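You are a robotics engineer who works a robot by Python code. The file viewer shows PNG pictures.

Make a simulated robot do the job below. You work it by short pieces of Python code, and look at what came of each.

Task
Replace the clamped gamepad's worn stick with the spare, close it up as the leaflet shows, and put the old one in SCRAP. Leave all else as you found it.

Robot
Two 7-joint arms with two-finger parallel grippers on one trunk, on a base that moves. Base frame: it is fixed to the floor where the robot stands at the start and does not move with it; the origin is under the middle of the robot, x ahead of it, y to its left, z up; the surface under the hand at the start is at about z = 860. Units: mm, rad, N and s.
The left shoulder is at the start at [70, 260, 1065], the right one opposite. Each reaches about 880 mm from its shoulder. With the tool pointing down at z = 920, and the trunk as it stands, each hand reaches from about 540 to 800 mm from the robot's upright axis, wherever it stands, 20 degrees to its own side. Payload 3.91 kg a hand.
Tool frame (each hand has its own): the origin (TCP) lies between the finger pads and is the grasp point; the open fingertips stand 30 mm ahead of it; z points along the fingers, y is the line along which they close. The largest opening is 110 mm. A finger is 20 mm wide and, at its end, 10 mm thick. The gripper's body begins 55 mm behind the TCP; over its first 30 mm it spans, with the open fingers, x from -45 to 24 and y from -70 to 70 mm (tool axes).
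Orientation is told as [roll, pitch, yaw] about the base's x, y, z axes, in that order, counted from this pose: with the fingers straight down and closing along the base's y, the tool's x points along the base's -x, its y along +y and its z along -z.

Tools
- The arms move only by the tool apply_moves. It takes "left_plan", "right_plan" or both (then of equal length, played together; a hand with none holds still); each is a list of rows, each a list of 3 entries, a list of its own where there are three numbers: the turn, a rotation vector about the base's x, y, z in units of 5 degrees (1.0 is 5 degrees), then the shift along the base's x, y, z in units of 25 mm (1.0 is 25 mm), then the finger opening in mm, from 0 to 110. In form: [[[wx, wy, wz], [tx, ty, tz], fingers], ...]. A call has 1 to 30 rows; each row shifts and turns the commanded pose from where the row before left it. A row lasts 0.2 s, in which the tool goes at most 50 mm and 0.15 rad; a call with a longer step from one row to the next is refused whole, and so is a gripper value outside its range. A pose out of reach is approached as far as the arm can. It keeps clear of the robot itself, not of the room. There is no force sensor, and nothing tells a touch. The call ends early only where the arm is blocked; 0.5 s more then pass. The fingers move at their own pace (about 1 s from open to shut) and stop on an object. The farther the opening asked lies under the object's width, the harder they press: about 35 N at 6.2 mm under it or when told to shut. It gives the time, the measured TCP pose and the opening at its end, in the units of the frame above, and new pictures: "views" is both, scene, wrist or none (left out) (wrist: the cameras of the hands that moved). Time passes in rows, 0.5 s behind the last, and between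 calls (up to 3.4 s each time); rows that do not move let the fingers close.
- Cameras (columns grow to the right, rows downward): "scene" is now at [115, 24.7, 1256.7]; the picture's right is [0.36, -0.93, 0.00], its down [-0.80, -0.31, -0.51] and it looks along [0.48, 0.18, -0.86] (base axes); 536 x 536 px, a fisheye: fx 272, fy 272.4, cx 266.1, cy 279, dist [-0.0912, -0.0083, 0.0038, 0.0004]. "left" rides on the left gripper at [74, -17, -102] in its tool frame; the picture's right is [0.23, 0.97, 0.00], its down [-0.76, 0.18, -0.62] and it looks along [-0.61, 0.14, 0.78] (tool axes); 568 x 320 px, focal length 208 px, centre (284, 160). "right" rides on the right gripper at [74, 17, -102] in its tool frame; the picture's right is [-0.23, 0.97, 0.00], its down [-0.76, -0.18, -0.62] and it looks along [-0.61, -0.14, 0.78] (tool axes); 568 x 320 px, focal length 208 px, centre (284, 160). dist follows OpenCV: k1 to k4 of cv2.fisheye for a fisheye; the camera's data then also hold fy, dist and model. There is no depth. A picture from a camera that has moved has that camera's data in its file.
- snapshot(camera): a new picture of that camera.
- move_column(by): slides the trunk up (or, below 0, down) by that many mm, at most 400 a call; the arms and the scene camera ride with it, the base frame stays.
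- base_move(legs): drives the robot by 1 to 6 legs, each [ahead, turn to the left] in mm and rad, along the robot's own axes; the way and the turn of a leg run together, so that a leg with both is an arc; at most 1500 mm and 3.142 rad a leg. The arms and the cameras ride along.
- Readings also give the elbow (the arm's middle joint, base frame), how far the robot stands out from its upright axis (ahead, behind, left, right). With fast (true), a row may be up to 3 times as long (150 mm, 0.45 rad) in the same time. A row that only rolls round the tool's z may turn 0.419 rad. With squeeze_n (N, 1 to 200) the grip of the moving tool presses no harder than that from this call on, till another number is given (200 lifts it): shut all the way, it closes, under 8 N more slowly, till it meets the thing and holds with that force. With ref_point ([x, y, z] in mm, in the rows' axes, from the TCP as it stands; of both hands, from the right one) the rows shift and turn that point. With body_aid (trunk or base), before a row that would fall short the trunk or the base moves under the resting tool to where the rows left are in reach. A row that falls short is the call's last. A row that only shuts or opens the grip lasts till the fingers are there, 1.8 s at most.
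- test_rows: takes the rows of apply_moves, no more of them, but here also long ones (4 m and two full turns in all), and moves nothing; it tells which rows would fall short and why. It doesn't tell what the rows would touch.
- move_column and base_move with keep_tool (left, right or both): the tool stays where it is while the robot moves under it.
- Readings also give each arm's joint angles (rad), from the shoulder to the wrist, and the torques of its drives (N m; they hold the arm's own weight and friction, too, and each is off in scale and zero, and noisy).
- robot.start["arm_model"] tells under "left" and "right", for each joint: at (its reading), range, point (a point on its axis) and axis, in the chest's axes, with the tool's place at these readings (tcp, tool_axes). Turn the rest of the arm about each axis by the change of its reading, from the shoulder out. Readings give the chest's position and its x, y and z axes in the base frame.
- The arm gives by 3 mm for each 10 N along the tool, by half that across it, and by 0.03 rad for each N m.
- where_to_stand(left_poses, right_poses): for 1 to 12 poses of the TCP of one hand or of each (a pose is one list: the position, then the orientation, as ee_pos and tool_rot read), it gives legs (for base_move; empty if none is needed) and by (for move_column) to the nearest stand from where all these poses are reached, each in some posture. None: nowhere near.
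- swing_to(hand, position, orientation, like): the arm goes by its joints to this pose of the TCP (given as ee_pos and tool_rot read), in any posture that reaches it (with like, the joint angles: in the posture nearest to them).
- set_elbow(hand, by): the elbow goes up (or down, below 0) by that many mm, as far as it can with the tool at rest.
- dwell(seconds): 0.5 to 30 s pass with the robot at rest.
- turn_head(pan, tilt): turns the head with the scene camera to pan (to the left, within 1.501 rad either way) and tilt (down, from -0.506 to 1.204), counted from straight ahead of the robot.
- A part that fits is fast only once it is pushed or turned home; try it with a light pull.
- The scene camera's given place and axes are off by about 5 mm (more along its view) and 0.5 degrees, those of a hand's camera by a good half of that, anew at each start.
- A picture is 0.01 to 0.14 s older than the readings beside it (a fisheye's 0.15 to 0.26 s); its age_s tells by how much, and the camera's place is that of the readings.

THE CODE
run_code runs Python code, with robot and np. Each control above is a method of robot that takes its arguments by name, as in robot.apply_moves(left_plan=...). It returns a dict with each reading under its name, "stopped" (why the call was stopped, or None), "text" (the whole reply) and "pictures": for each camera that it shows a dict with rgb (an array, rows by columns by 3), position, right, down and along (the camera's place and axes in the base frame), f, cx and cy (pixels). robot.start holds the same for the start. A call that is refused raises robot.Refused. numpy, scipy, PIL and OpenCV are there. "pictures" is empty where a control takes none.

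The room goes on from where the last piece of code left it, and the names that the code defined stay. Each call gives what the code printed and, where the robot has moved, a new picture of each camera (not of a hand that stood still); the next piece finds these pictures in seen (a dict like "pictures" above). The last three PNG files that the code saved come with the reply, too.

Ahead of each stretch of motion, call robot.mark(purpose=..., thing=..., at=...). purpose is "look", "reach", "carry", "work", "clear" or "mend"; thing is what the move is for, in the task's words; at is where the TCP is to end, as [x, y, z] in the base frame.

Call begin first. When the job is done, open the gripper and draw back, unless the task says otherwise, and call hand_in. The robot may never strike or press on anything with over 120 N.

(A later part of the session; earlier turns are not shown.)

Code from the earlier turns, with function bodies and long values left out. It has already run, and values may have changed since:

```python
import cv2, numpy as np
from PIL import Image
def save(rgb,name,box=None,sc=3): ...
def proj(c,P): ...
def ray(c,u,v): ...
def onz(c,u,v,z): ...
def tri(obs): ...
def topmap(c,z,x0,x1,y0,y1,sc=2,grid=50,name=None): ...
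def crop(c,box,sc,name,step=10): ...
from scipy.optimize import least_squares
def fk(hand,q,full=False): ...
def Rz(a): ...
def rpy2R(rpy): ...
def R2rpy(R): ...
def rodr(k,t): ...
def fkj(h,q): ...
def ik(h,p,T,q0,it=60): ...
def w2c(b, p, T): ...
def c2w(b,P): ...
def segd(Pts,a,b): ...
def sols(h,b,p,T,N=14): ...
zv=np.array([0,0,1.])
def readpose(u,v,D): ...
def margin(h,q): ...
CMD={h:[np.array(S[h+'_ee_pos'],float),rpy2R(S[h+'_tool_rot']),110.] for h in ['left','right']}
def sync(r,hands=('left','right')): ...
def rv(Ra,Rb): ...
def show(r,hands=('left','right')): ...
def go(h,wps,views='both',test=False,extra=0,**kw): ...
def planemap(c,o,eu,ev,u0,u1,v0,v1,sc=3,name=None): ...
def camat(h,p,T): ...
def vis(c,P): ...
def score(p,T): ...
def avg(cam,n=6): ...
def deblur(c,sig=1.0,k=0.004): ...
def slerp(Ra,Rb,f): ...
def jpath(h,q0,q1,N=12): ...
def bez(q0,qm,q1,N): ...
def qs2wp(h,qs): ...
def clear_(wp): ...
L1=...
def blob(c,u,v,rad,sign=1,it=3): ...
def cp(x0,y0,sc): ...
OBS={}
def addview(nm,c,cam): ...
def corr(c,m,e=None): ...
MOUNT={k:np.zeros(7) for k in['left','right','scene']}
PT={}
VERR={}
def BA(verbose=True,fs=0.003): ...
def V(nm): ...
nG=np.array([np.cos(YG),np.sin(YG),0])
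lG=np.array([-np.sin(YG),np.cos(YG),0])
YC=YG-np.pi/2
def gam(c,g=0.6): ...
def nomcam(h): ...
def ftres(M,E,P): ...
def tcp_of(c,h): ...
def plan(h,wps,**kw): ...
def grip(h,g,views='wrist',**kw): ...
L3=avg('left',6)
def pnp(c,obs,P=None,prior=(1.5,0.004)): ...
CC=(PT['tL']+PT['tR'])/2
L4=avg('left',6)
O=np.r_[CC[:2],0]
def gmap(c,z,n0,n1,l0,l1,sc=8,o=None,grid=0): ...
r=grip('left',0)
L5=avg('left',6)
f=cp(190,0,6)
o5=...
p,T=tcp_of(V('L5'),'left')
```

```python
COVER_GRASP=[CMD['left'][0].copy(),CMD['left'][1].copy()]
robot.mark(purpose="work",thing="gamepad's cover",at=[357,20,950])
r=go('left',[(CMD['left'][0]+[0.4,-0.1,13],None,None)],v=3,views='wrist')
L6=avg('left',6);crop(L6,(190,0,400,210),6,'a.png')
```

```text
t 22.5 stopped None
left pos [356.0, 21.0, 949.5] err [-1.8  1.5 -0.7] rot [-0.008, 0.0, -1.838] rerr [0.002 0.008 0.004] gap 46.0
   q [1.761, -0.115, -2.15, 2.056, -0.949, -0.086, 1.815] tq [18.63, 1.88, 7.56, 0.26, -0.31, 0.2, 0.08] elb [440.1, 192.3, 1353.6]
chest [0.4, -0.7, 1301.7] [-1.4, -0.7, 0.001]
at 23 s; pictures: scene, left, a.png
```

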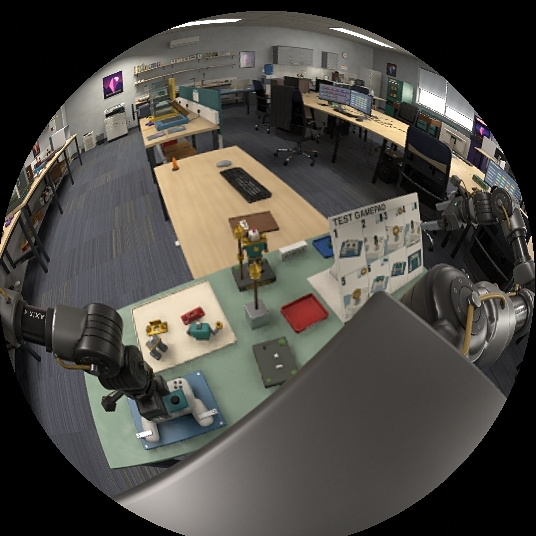

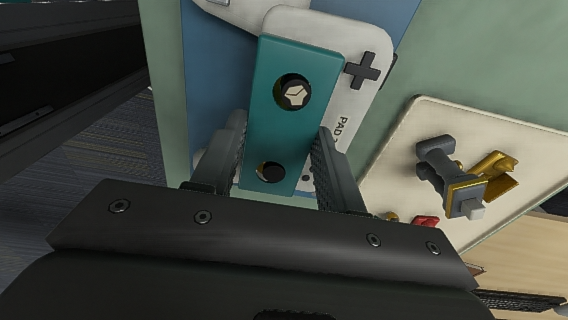

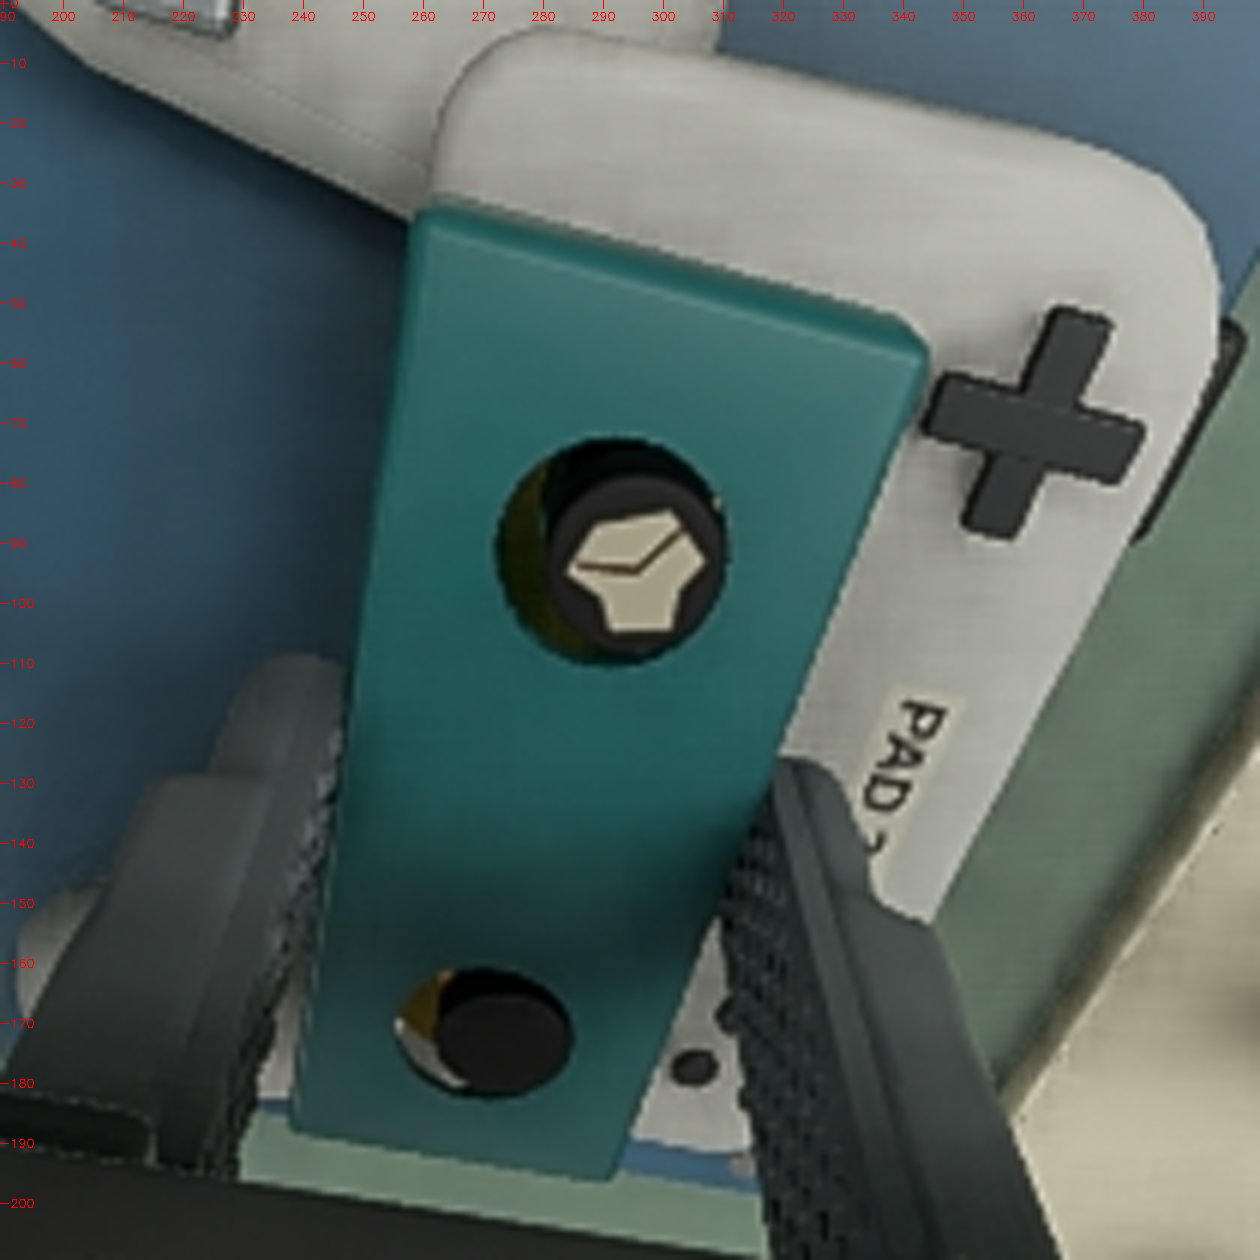

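```python
SPOT=O+130*nG+140*lG;print(SPOT)
p0=CMD['left'][0].copy()
wp=[(p0+1.5*nG+[0,0,3],None,None),(p0+2*nG+[0,0,55],None,None),(np.r_[SPOT[:2],990]-20*nG-15*lG,None,None),(np.r_[SPOT[:2],925],None,None)]
rows,end,path=plan('left',wp,v=28,rad=25);print(path.round(1))
t=go('left',wp,v=28,rad=25,test=True)
if 'every row' in t['text']:
    robot.mark(purpose="carry",thing="gamepad's cover",at=[519,119,893])
    r=go('left',wp,v=28,rad=25)
    L7=avg('left',6);P7=avg('scene',6);save(L7['rgb'],'a.png',None,2.5);crop(P7,(75,310,235,460),8,'b.png')
```

```text
[519.339 118.673   0.   ]
[[ 359.1   19.1  959.1]
 [ 359.8   19.2  984. ]
 [ 368.5   24.8 1000.3]
 [ 388.2   37.9 1002. ]
 [ 411.    53.1  999.5]
 [ 433.9   68.3  996.9]
 [ 456.7   83.4  994.4]
 [ 479.4   98.4  991.4]
 [ 496.9  109.1  979.8]
 [ 507.8  114.2  957.1]
 [ 516.3  117.5  933.5]
 [ 519.3  118.7  925. ]]
12 every row is in reach
t 25.4 stopped None
left pos [517.6, 120.0, 922.9] err [-1.7  1.3 -2.1] rot [-0.004, 0.002, -1.84] rerr [0.003 0.003 0.002] gap 46.0
   q [1.698, 0.162, -2.231, 1.627, -0.93, 0.098, 1.183] tq [22.66, 0.01, 7.37, -1.06, -0.18, -0.01, 0.11] elb [446.2, 299.2, 1326.9]
chest [0.3, 0.5, 1297.7] [-1.4, -0.7, 0.001]
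at 25 s; pictures: scene, left, a.png, b.png
```

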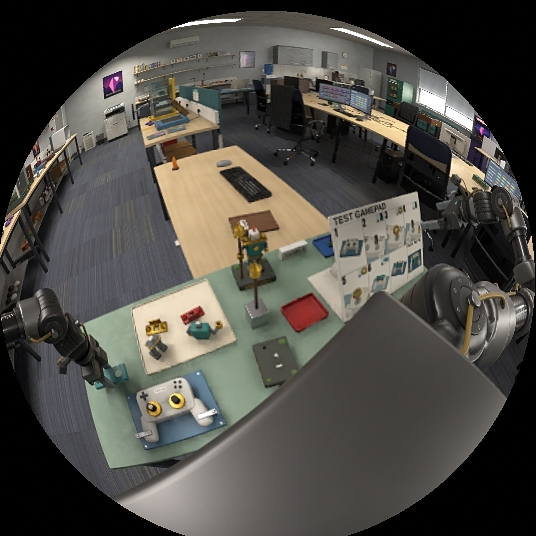

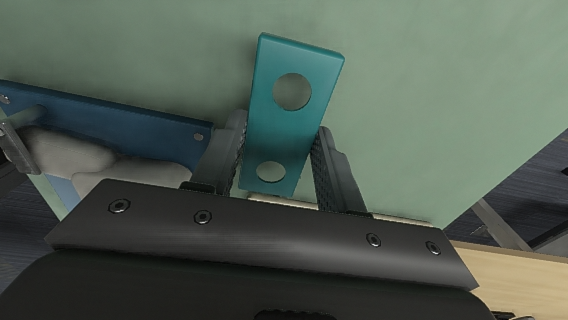

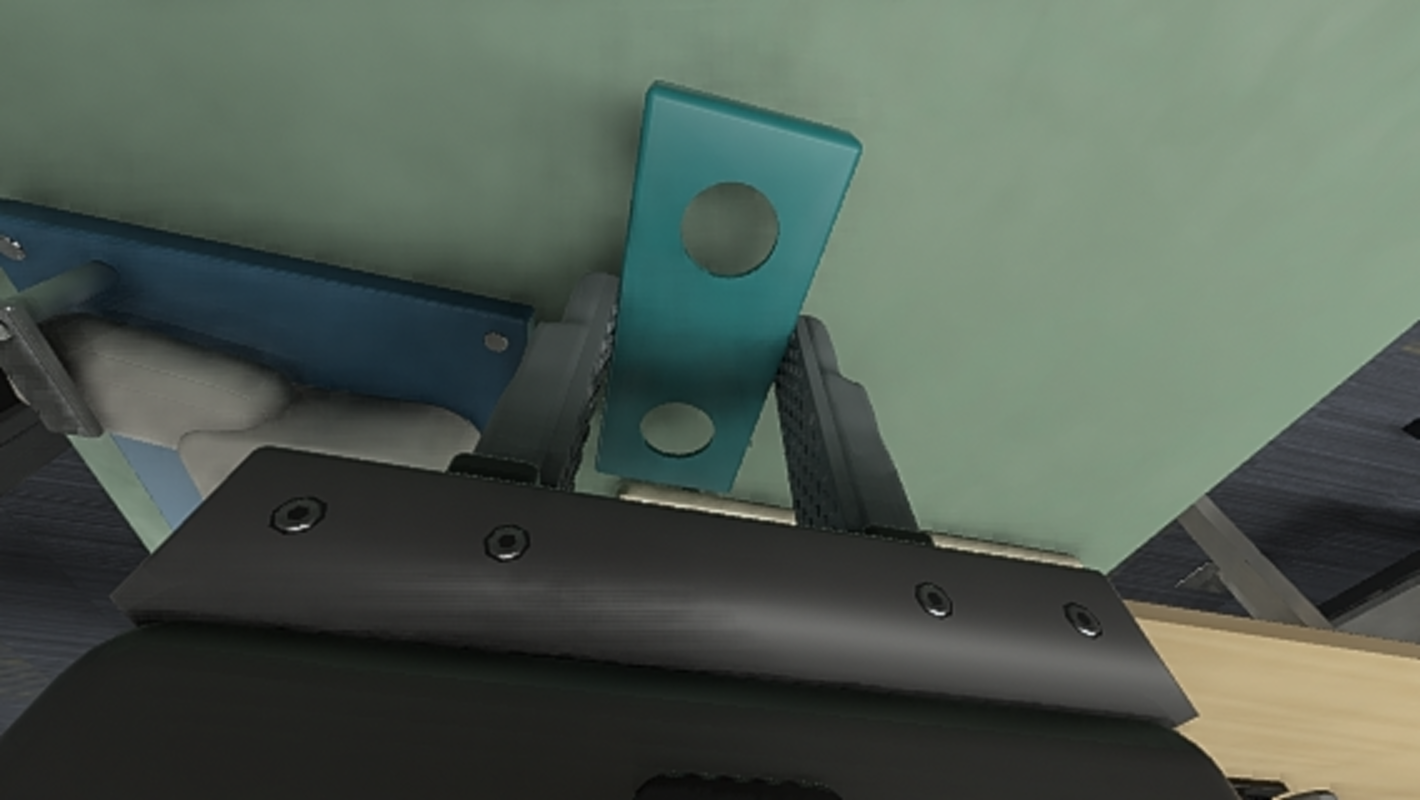

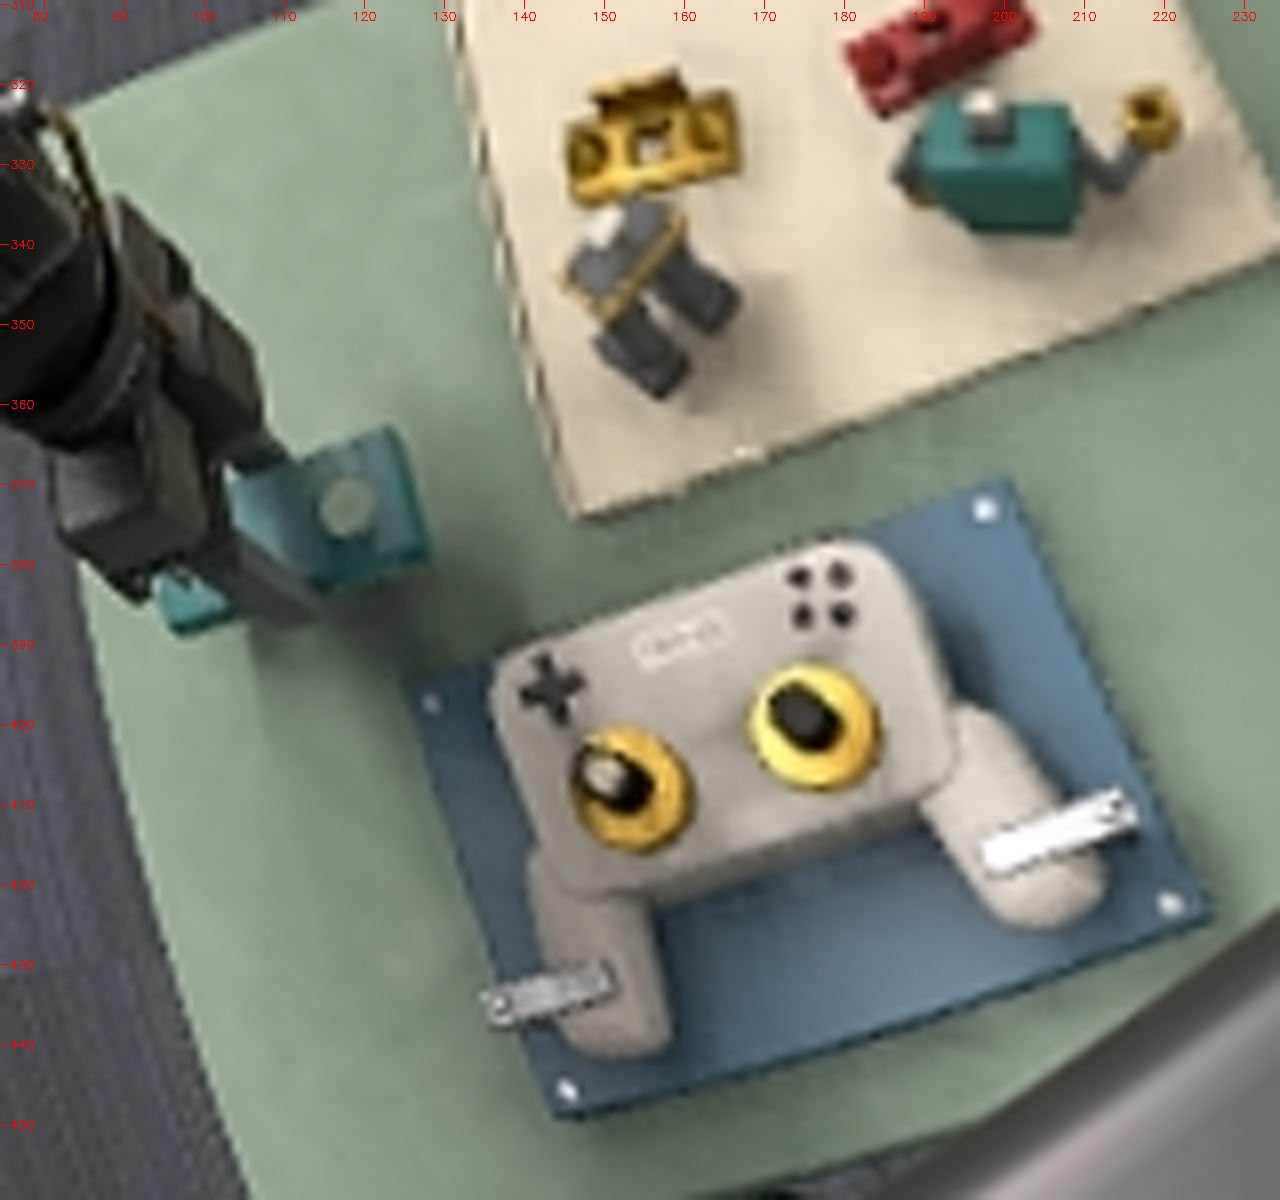

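```python
addview('L7',L7,'left');f=cp(0,0,2.5);OBS['L7']=dict(sFL=blob(L7,*f(496,341),6),cL=f(3,327));OBS['L7'].pop('cL');BA(False)
print(VERR['L7'],tcp_of(V('L7'),'left')[0])
# side views of the plate's walls
def wall(c,o,eu,u0,u1,z0=845,z1=885,sc=8):
    im=planemap(c,np.r_[o[:2],0],eu,zv,u0,u1,z0,z1,sc).copy()
    for z in range(z0+5,z1,5):
        Y=int((z1-z)*sc);cv2.line(im,(0,Y),(14,Y),(255,0,0),1);cv2.putText(im,str(z),(16,Y+4),0,0.4,(255,0,0),1)
    return im
for k in['sFL','sNL','sFR','sNR','dp','tL','tR']:print(k,((PT[k]-O)@nG).round(1),((PT[k]-O)@lG).round(1),PT[k][2].round(1))
Image.fromarray(np.vstack([gmap(V(v),868,-100,85,60,135,4,grid=5) for v in('L1',)])).save('a.png')
Image.fromarray(np.vstack([wall(gam(V('L7')),O+113*lG,nG,-60,80),wall(gam(V('P0')),O-85.5*nG,lG,-70,70)])).save('b.png')
out=[]
for z in np.arange(850,872,1.):
    ims=[gmap(V(v),z,85,200,50,110,1).astype(np.float32).mean(2) for v in['L1','L2','L3']]
    ims=[(cv2.GaussianBlur(i,(0,0),1.5)-cv2.GaussianBlur(i,(0,0),8)).ravel() for i in ims]
    C=np.corrcoef(ims);out.append(C[np.triu_indices(3,1)].mean())
print(np.round(out,2),850+np.argmax(out))
```

```text
[-0.585  0.503 -0.012  0.     0.    -0.   ] [518.329 119.036 921.632]
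sFL 65.7 105.3 868.6
sNL -76.9 105.6 868.9
sFR 64.5 -104.9 869.4
sNR -78.9 -104.2 871.6
dp 42.5 48.1 902.2
tL 0.7 32.0 926.9
tR 0.6 -32.3 926.8
[0.24 0.24 0.24 0.24 0.23 0.23 0.23 0.23 0.22 0.22 0.22 0.22 0.22 0.22 0.22 0.22 0.22 0.23 0.23 0.23 0.23 0.23] 850
at 25 s; pictures: a.png, b.png
```

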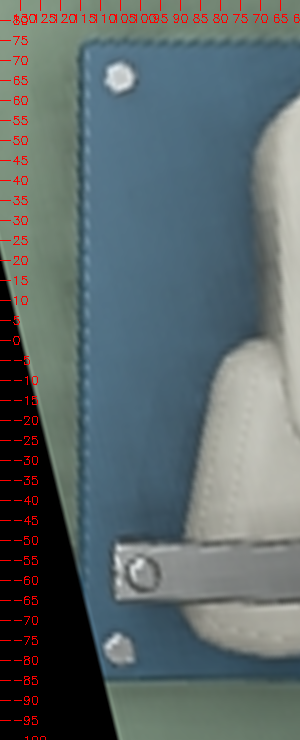

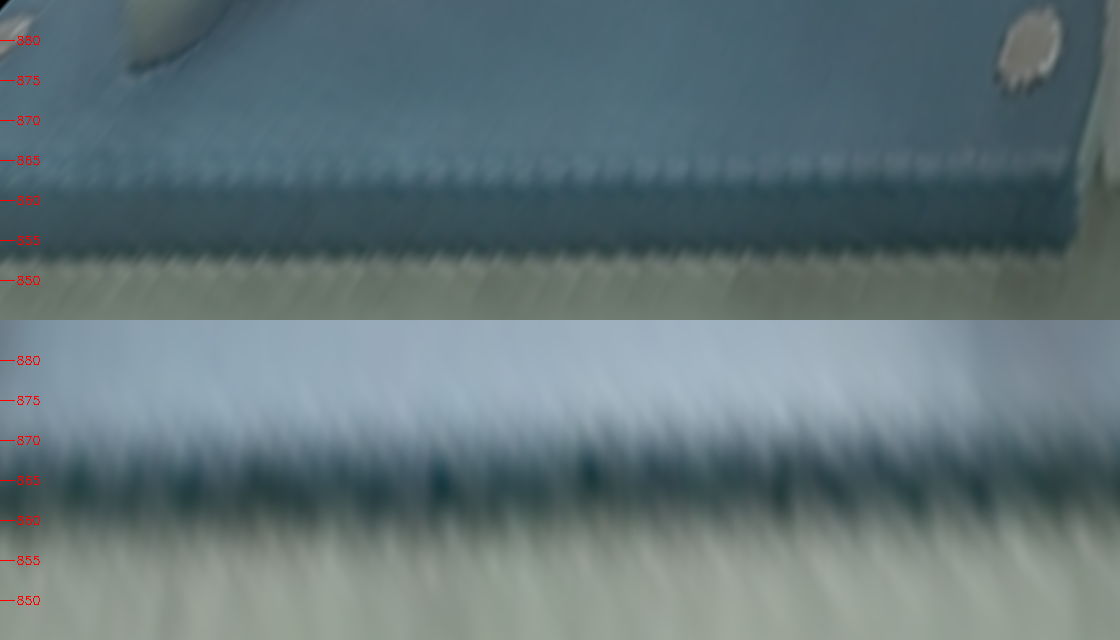

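```python
r=go('left',[(np.r_[SPOT[:2],894.0],None,None)],v=9,views='wrist')
L8=avg('left',6);crop(L8,(120,0,400,210),5,'a.png')
print(tcp_of(corr(L8,MOUNT['left']),'left')[0])
```

```text
t 26.8 stopped None
left pos [517.9, 119.3, 894.3] err [-1.4  0.6  0.3] rot [-0.008, 0.001, -1.837] rerr [0.003 0.007 0.005] gap 46.0
   q [1.607, 0.161, -2.215, 1.56, -0.937, 0.047, 1.131] tq [23.41, 0.54, 7.8, -1.27, -0.18, -0.07, 0.08] elb [448.8, 296.6, 1296.4]
chest [0.9, 0.2, 1302.8] [-1.4, -0.7, 0.001]
[517.859 118.137 892.443]
at 27 s; pictures: scene, left, a.png
```

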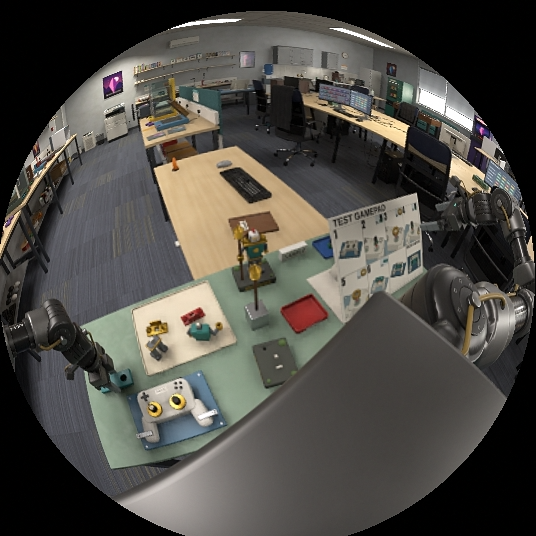

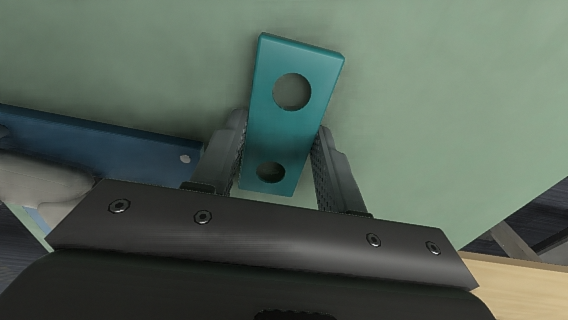

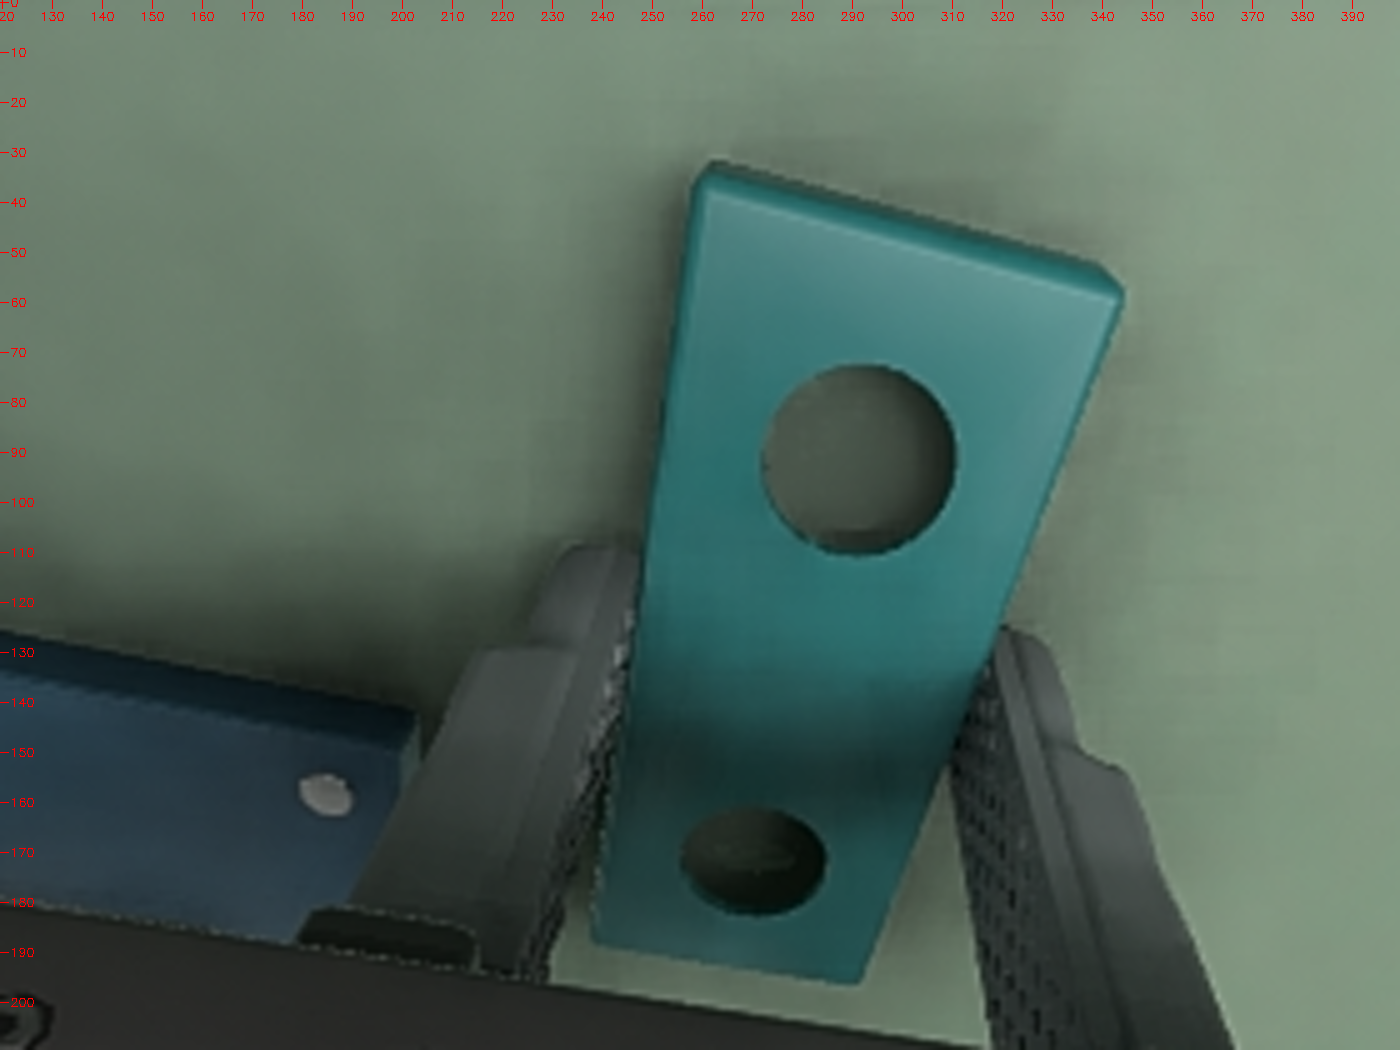

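```python
addview('L8',L8,'left');f=cp(120,0,5);OBS['L8']=dict(sFL=blob(L8,*f(326,795),8),pb=f(416,710),pt=f(403,752))
a=crop(gam(L7),(195,112,225,142),14,None);b=crop(gam(L8),(185,132,215,162),14,None);c_=crop(gam(L1),(320,20,350,50),14,None)
Image.fromarray(np.hstack([a,b,c_])).save('a.png')
```

```text
at 27 s; pictures: a.png
```

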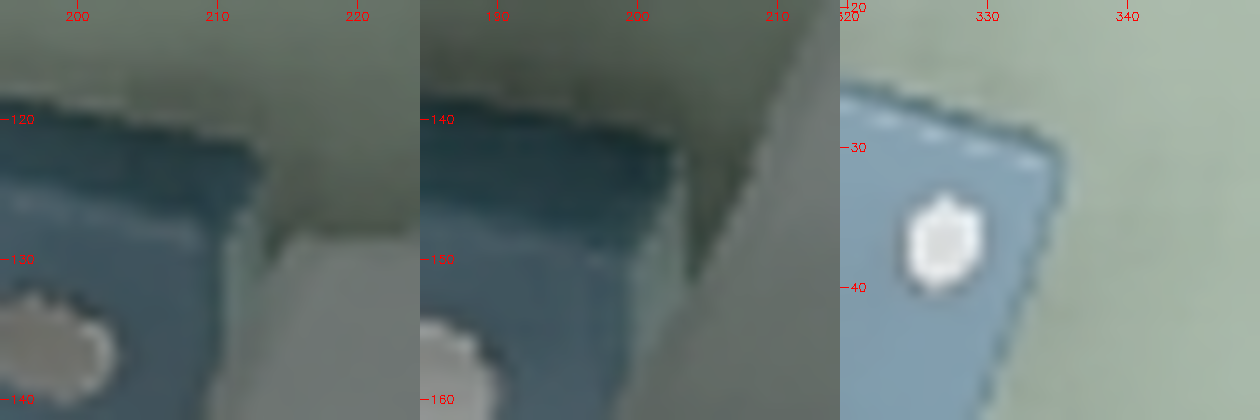

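```python
OBS['L7'].update(pb=cp(195,112,14)(260,152),pt=cp(195,112,14)(218,243))
OBS['L8'].update(pb=cp(185,132,14)(682-420,147),pt=cp(185,132,14)(630-420,268))
OBS['L1'].update(pb=cp(320,20,14)(1060-840,146),pt=cp(320,20,14)(1062-840,168))
BA(False);print(PT['pb'],PT['pt'],PT['sFL'],PT['dp'],PT['kFL'])
for v in['L5','L7','L8']:print(v,tcp_of(V(v),'left')[0],VERR[v][:3])
```

```text
[459.682 108.991 858.124] [459.022 107.522 866.692] [447.839 102.329 869.337] [410.312  53.514 902.58 ] [394.28   65.9   914.127]
L5 [356.594  19.502 936.147] [-0.874 -0.741  0.065]
L7 [518.351 118.548 922.073] [-0.56   0.041  0.409]
L8 [517.961 118.773 891.612] [ 0.09   0.606 -0.808]
at 27 s; pictures: none, as the robot has not moved
```

```python
COVER_PARK=[CMD['left'][0].copy(),CMD['left'][1].copy()]
robot.mark(purpose="clear",thing="gamepad's cover",at=[519,119,960])
r=grip('left',58,views='none')
L9=avg('left',4)
SL=PT['tL'].copy()
robot.mark(purpose="reach",thing="brass ring of the worn stick",at=[365,49,936])
wp=[(np.r_[SPOT[:2],965],None,58),(np.r_[SPOT[:2]-50*nG[:2]-30*lG[:2],1000],None,58),(np.r_[SL[:2]+25*nG[:2]+15*lG[:2],995],None,52),(np.r_[SL[:2]+[1,1],975],None,52)]
r=go('left',wp,v=35,rad=25)
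L10=avg('left',8);crop(L10,(200,20,390,200),7,'a.png');crop(L9,(200,20,390,200),4,'b.png')
```

```text
t 27.6 stopped None
left pos [517.8, 119.8, 893.2] err [-1.5  1.1 -0.8] rot [-0.008, 0.001, -1.837] rerr [0.003 0.007 0.005] gap 58.3
   q [1.607, 0.161, -2.215, 1.559, -0.939, 0.049, 1.133] tq [22.45, 0.02, 7.41, -0.93, -0.23, -0.03, 0.04] elb [448.8, 296.6, 1296.4]
chest [0.9, -0.2, 1302.7] [-1.4, -0.7, 0.001]
t 29.8 stopped None
left pos [364.9, 51.6, 977.5] err [-1.9  1.4  2.5] rot [-0.004, 0.002, -1.84] rerr [0.003 0.003 0.002] gap 52.2
   q [1.749, 0.023, -2.03, 2.131, -1.093, -0.077, 1.778] tq [18.59, 1.73, 7.53, -0.32, -0.17, 0.09, -0.02] elb [446.7, 239.7, 1353.7]
chest [0.9, -1.3, 1300.0] [-1.4, -0.7, 0.001]
at 30 s; pictures: scene, left, a.png, b.png
```

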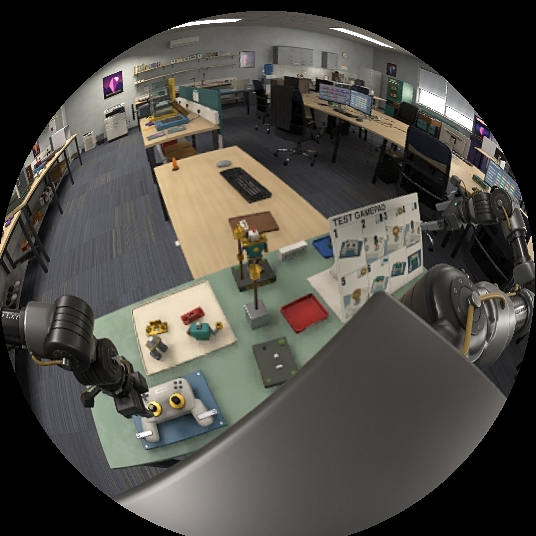

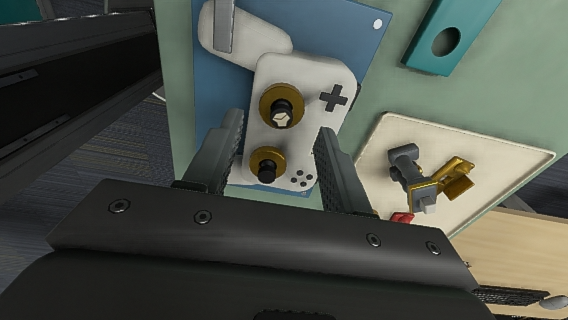

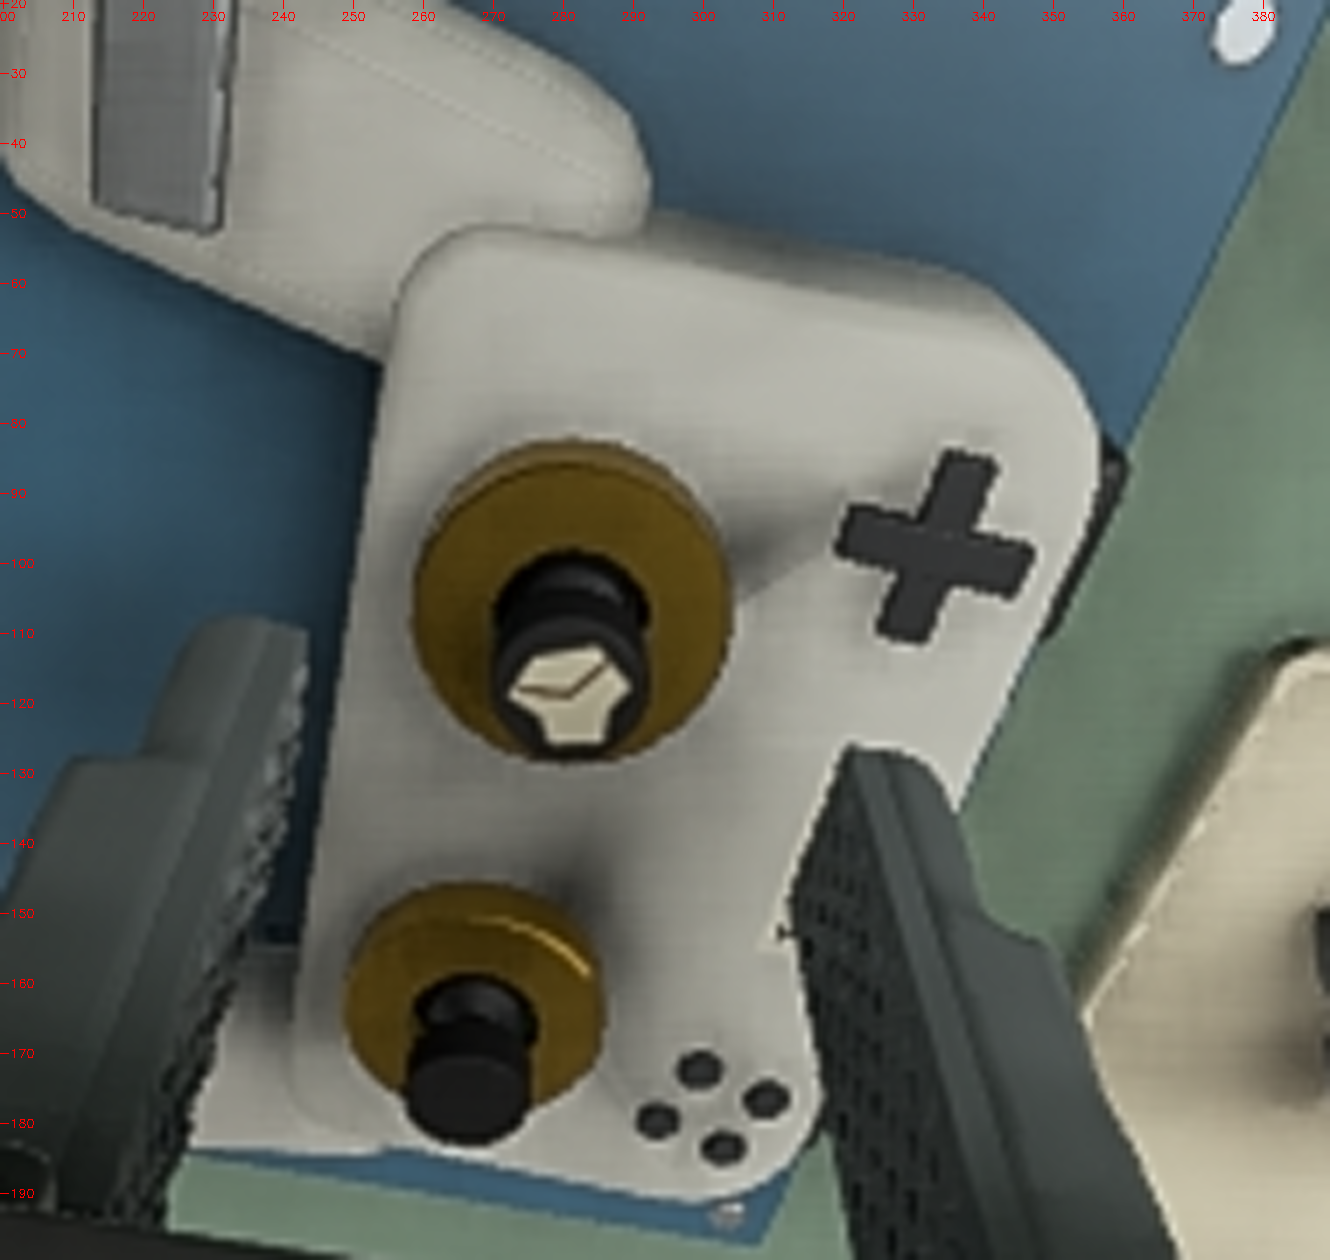

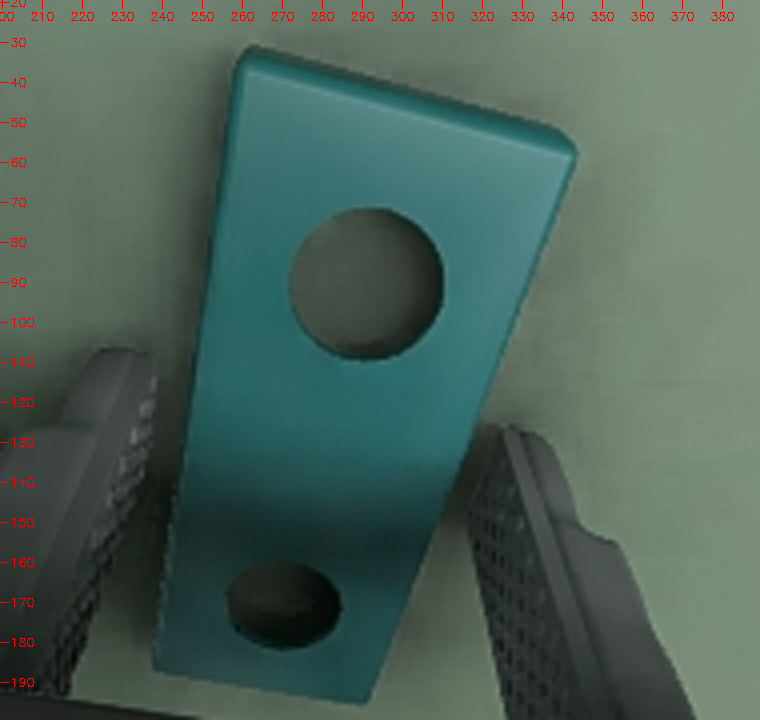

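```python
addview('L10',L10,'left');f=cp(200,20,7)
OBS['L10']=dict(dp=f(935,547),bNL=f(701,1069),bNR=f(657,1120),bFL=f(767,1098),bFR=f(723,1148),sFL=blob(L10,*f(1244,30),8),sFR=f(726,1214),w1=f(603,648),w2=f(631,688),w3=f(603,742),w4=f(546,745),w5=f(508,694),w6=f(568,696))
BA(False);p,T=tcp_of(V('L10'),'left');print(p,R2rpy(T),VERR['L10'],CMD['left'][0])
OL=np.r_[PT['tL'][:2],0];print(OL,PT['w6'],PT['dp'])
def circ(im,n0,n1,l0,l1,sc,cs):
    for (n,l_,rad,col) in cs:
        for a in np.arange(0,360,6):
            X=(l1-(l_+rad*np.cos(np.radians(a))))*sc;Y=(n1-(n+rad*np.sin(np.radians(a))))*sc;im[int(round(Y)):int(round(Y))+2,int(round(X)):int(round(X))+2]=col
    return im
ims=[circ(gmap(gam(V('L10')),z,-26,26,-26,26,13,OL,5),-26,26,-26,26,13,[(0,0,19,(255,0,0)),(0,0,9.5,(0,255,255))]) for z in(901.5,910)]
Image.fromarray(np.hstack(ims)).save('a.png')
```

```text
[365.235  49.594 977.304] [-0.002  0.005 -1.839] [ 0.422  0.148  0.376 -0.    -0.     0.   ] [366.755  50.202 975.   ]
[365.658  49.168   0.   ] [365.53   49.405 929.382] [410.235  53.479 902.465]
at 30 s; pictures: a.png
```

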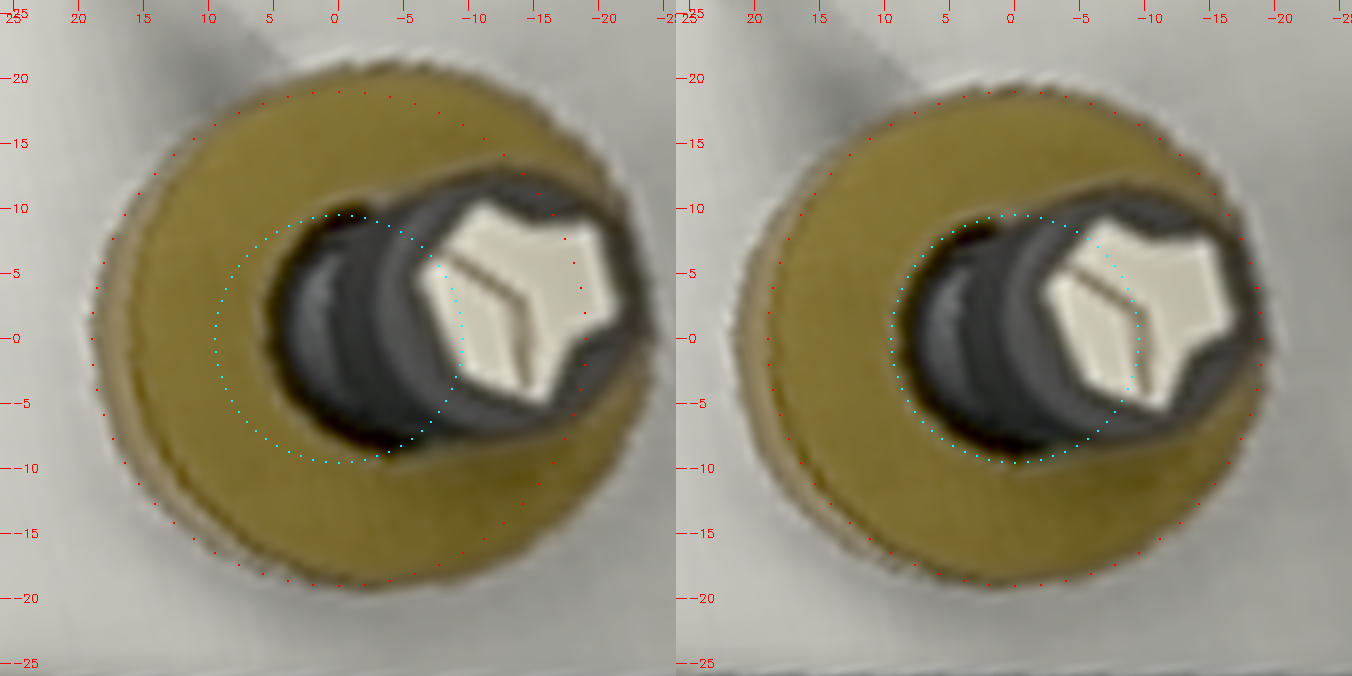

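```python
r=go('left',[([367.1,49.9,936.3],None,48)],v=14,views='wrist')
L11=avg('left',8)
def bgmatch(c,cam,ref,boxes,prior=(1.5,0.003),verbose=True):
    """photometric pose refinement of picture c against reference view ref on planar patches (z,n0,n1,l0,l1)"""
    c0=corr(c,MOUNT[cam]);pts=[];vals=[]
    g=cv2.GaussianBlur(c['rgb'].astype(np.float32).mean(2),(0,0),0.6);gr=cv2.GaussianBlur(ref['rgb'].astype(np.float32).mean(2),(0,0),0.6)
    from scipy.ndimage import map_coordinates as mc
    for (z,n0,n1,l0,l1) in boxes:
        N,L=np.meshgrid(np.arange(n0,n1,0.6),np.arange(l0,l1,0.6));P=(np.r_[O[:2],z]+N[...,None]*nG+L[...,None]*lG).reshape(-1,3)
        uv=proj(ref,P);v=mc(gr,[uv[:,1],uv[:,0]],order=1,mode='nearest');pts.append(P);vals.append((v-v.mean())/v.std())
    se=np.r_[[prior[0]]*3,[prior[1]]*3]
    def res(e):
        d=corr(c0,np.zeros(6),e*se);o=[e]
        for P,v in zip(pts,vals):
            uv=proj(d,P);w=mc(g,[uv[:,1],uv[:,0]],order=1,mode='nearest');o.append(((w-w.mean())/w.std()-v)/0.35)
        return np.concatenate(o)
    s=least_squares(res,np.zeros(6),diff_step=None,x_scale=1.0,jac='3-point',loss='soft_l1')
    if verbose:print('match',(s.x*se).round(4),'rms',(np.sqrt(np.mean(s.fun[6:]**2))*0.35).round(2))
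    return corr(c0,np.zeros(6),s.x*se)
crop(L11,(200,20,400,210),6.5,'a.png')
```

```text
t 31.1 stopped None
left pos [368.0, 51.6, 938.0] err [0.9 1.7 1.7] rot [-0.004, 0.004, -1.84] rerr [0.005 0.003 0.002] gap 48.0
   q [1.67, 0.01, -2.091, 2.066, -1.065, -0.143, 1.723] tq [18.16, 0.26, 7.53, 0.6, -0.19, -0.02, 0.04] elb [448.6, 237.2, 1321.2]
chest [0.6, -0.6, 1298.8] [-1.4, -0.7, 0.001]
at 31 s; pictures: scene, left, a.png
```

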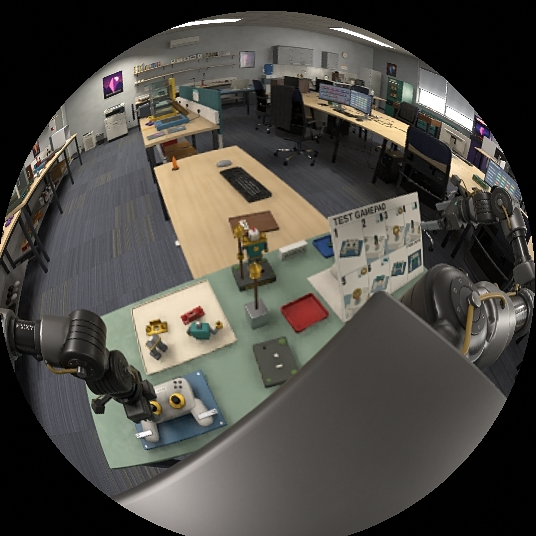

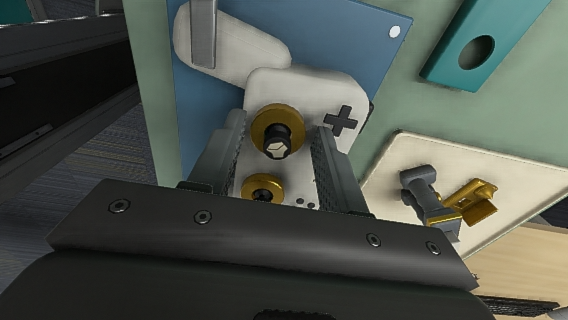

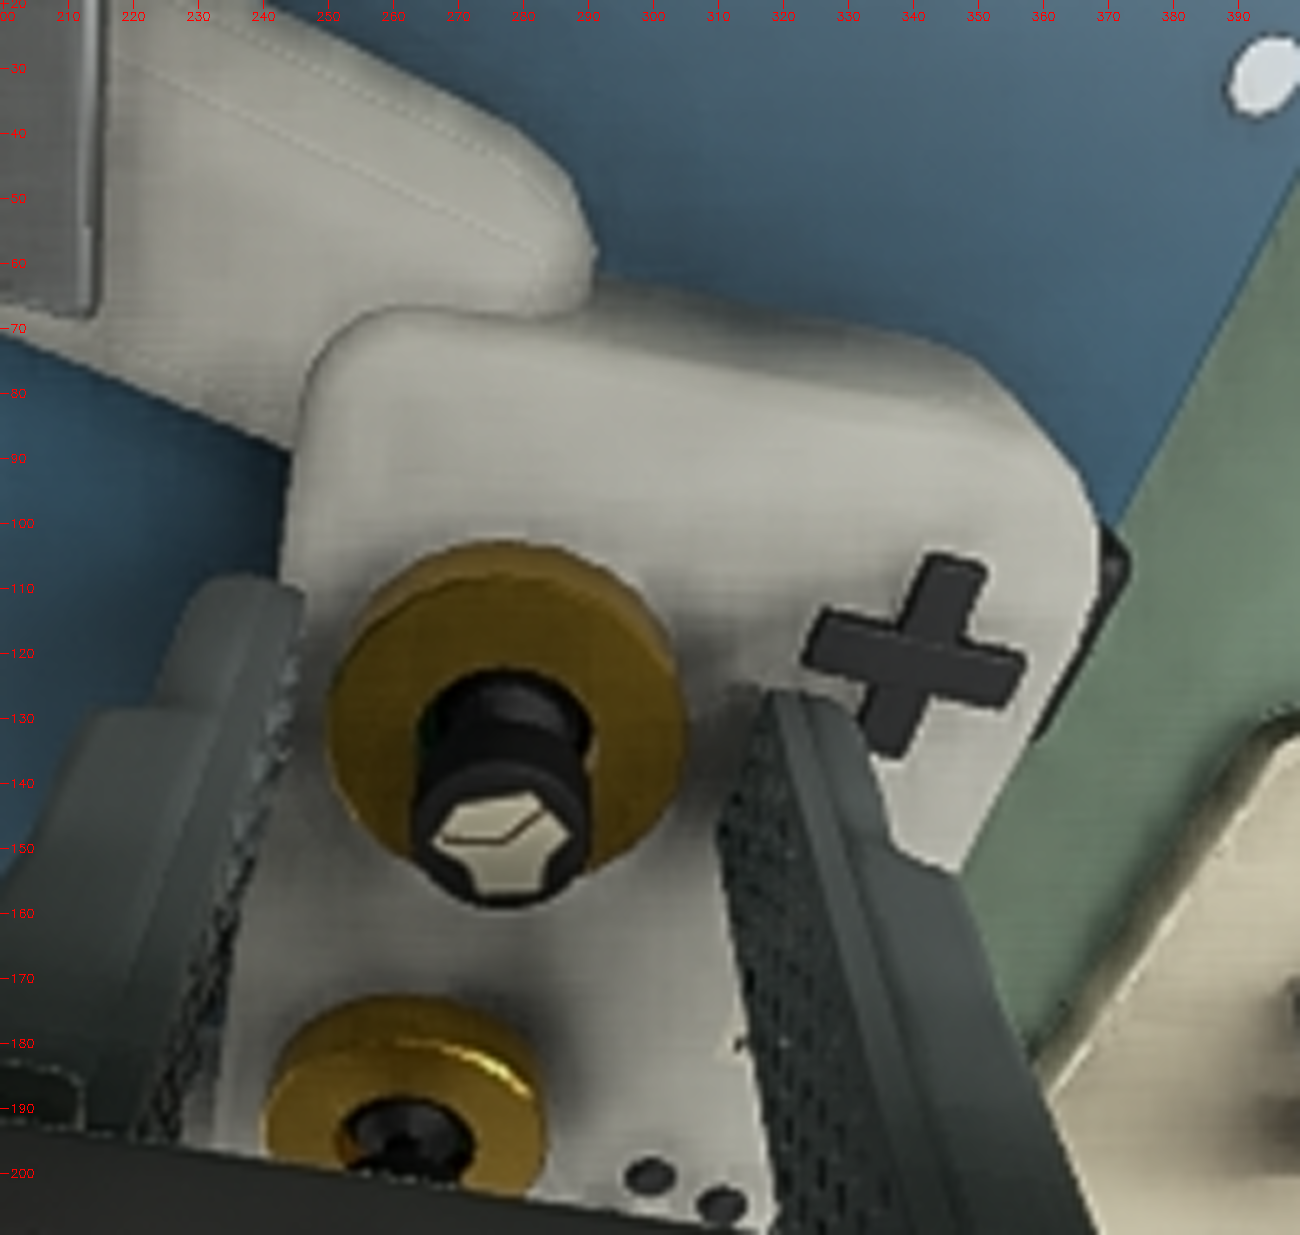

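```python
addview('L11',L11,'left');f=cp(200,20,6.5)
OBS['L11']=dict(dp=f(914,657),bNL=f(651,1176),bFL=f(722,1205),sFL=blob(L11,*f(1267,76),9),w1=f(540,791),w2=f(571,836),w3=f(541,893),w4=f(474,893),w5=f(431,840),w6=f(501,841))
BA(False);p,T=tcp_of(V('L11'),'left');OL=np.r_[PT['tL'][:2],0]
def rel(p,o=None):
    o=OL if o is None else o
    return np.array([(p-o)@nG,(p-o)@lG,p[2]]).round(2)
print(rel(p),R2rpy(T),VERR['L11'],rel(CMD['left'][0]),'tip',rel(p+T@[0,0,30]))
DPB=(902.5,28,57,34,62)
c=bgmatch(L10,'left',V('L3'),[DPB]);print(rel(tcp_of(c,'left')[0]),rel(tcp_of(V('L10'),'left')[0]))
ims=[circ(gmap(gam(V('L11')),z,-30,30,-26,26,13,OL,5),-30,30,-26,26,13,[(0,0,19,(255,0,0)),(0,0,9.5,(0,255,255))]) for z in(901.5,910)]
Image.fromarray(np.hstack(ims)).save('a.png')
```

```text
[  1.58   1.68 938.01] [-0.003  0.004 -1.84 ] [-0.508 -0.878 -0.315  0.     0.     0.   ] [  1.14   0.95 936.3 ] tip [  1.49   1.81 908.01]
match [-0.518  1.104  3.559  0.002 -0.001  0.001] rms 0.2
[ -1.72   1.05 980.32] [ -0.52   0.36 977.4 ]
at 31 s; pictures: a.png
```

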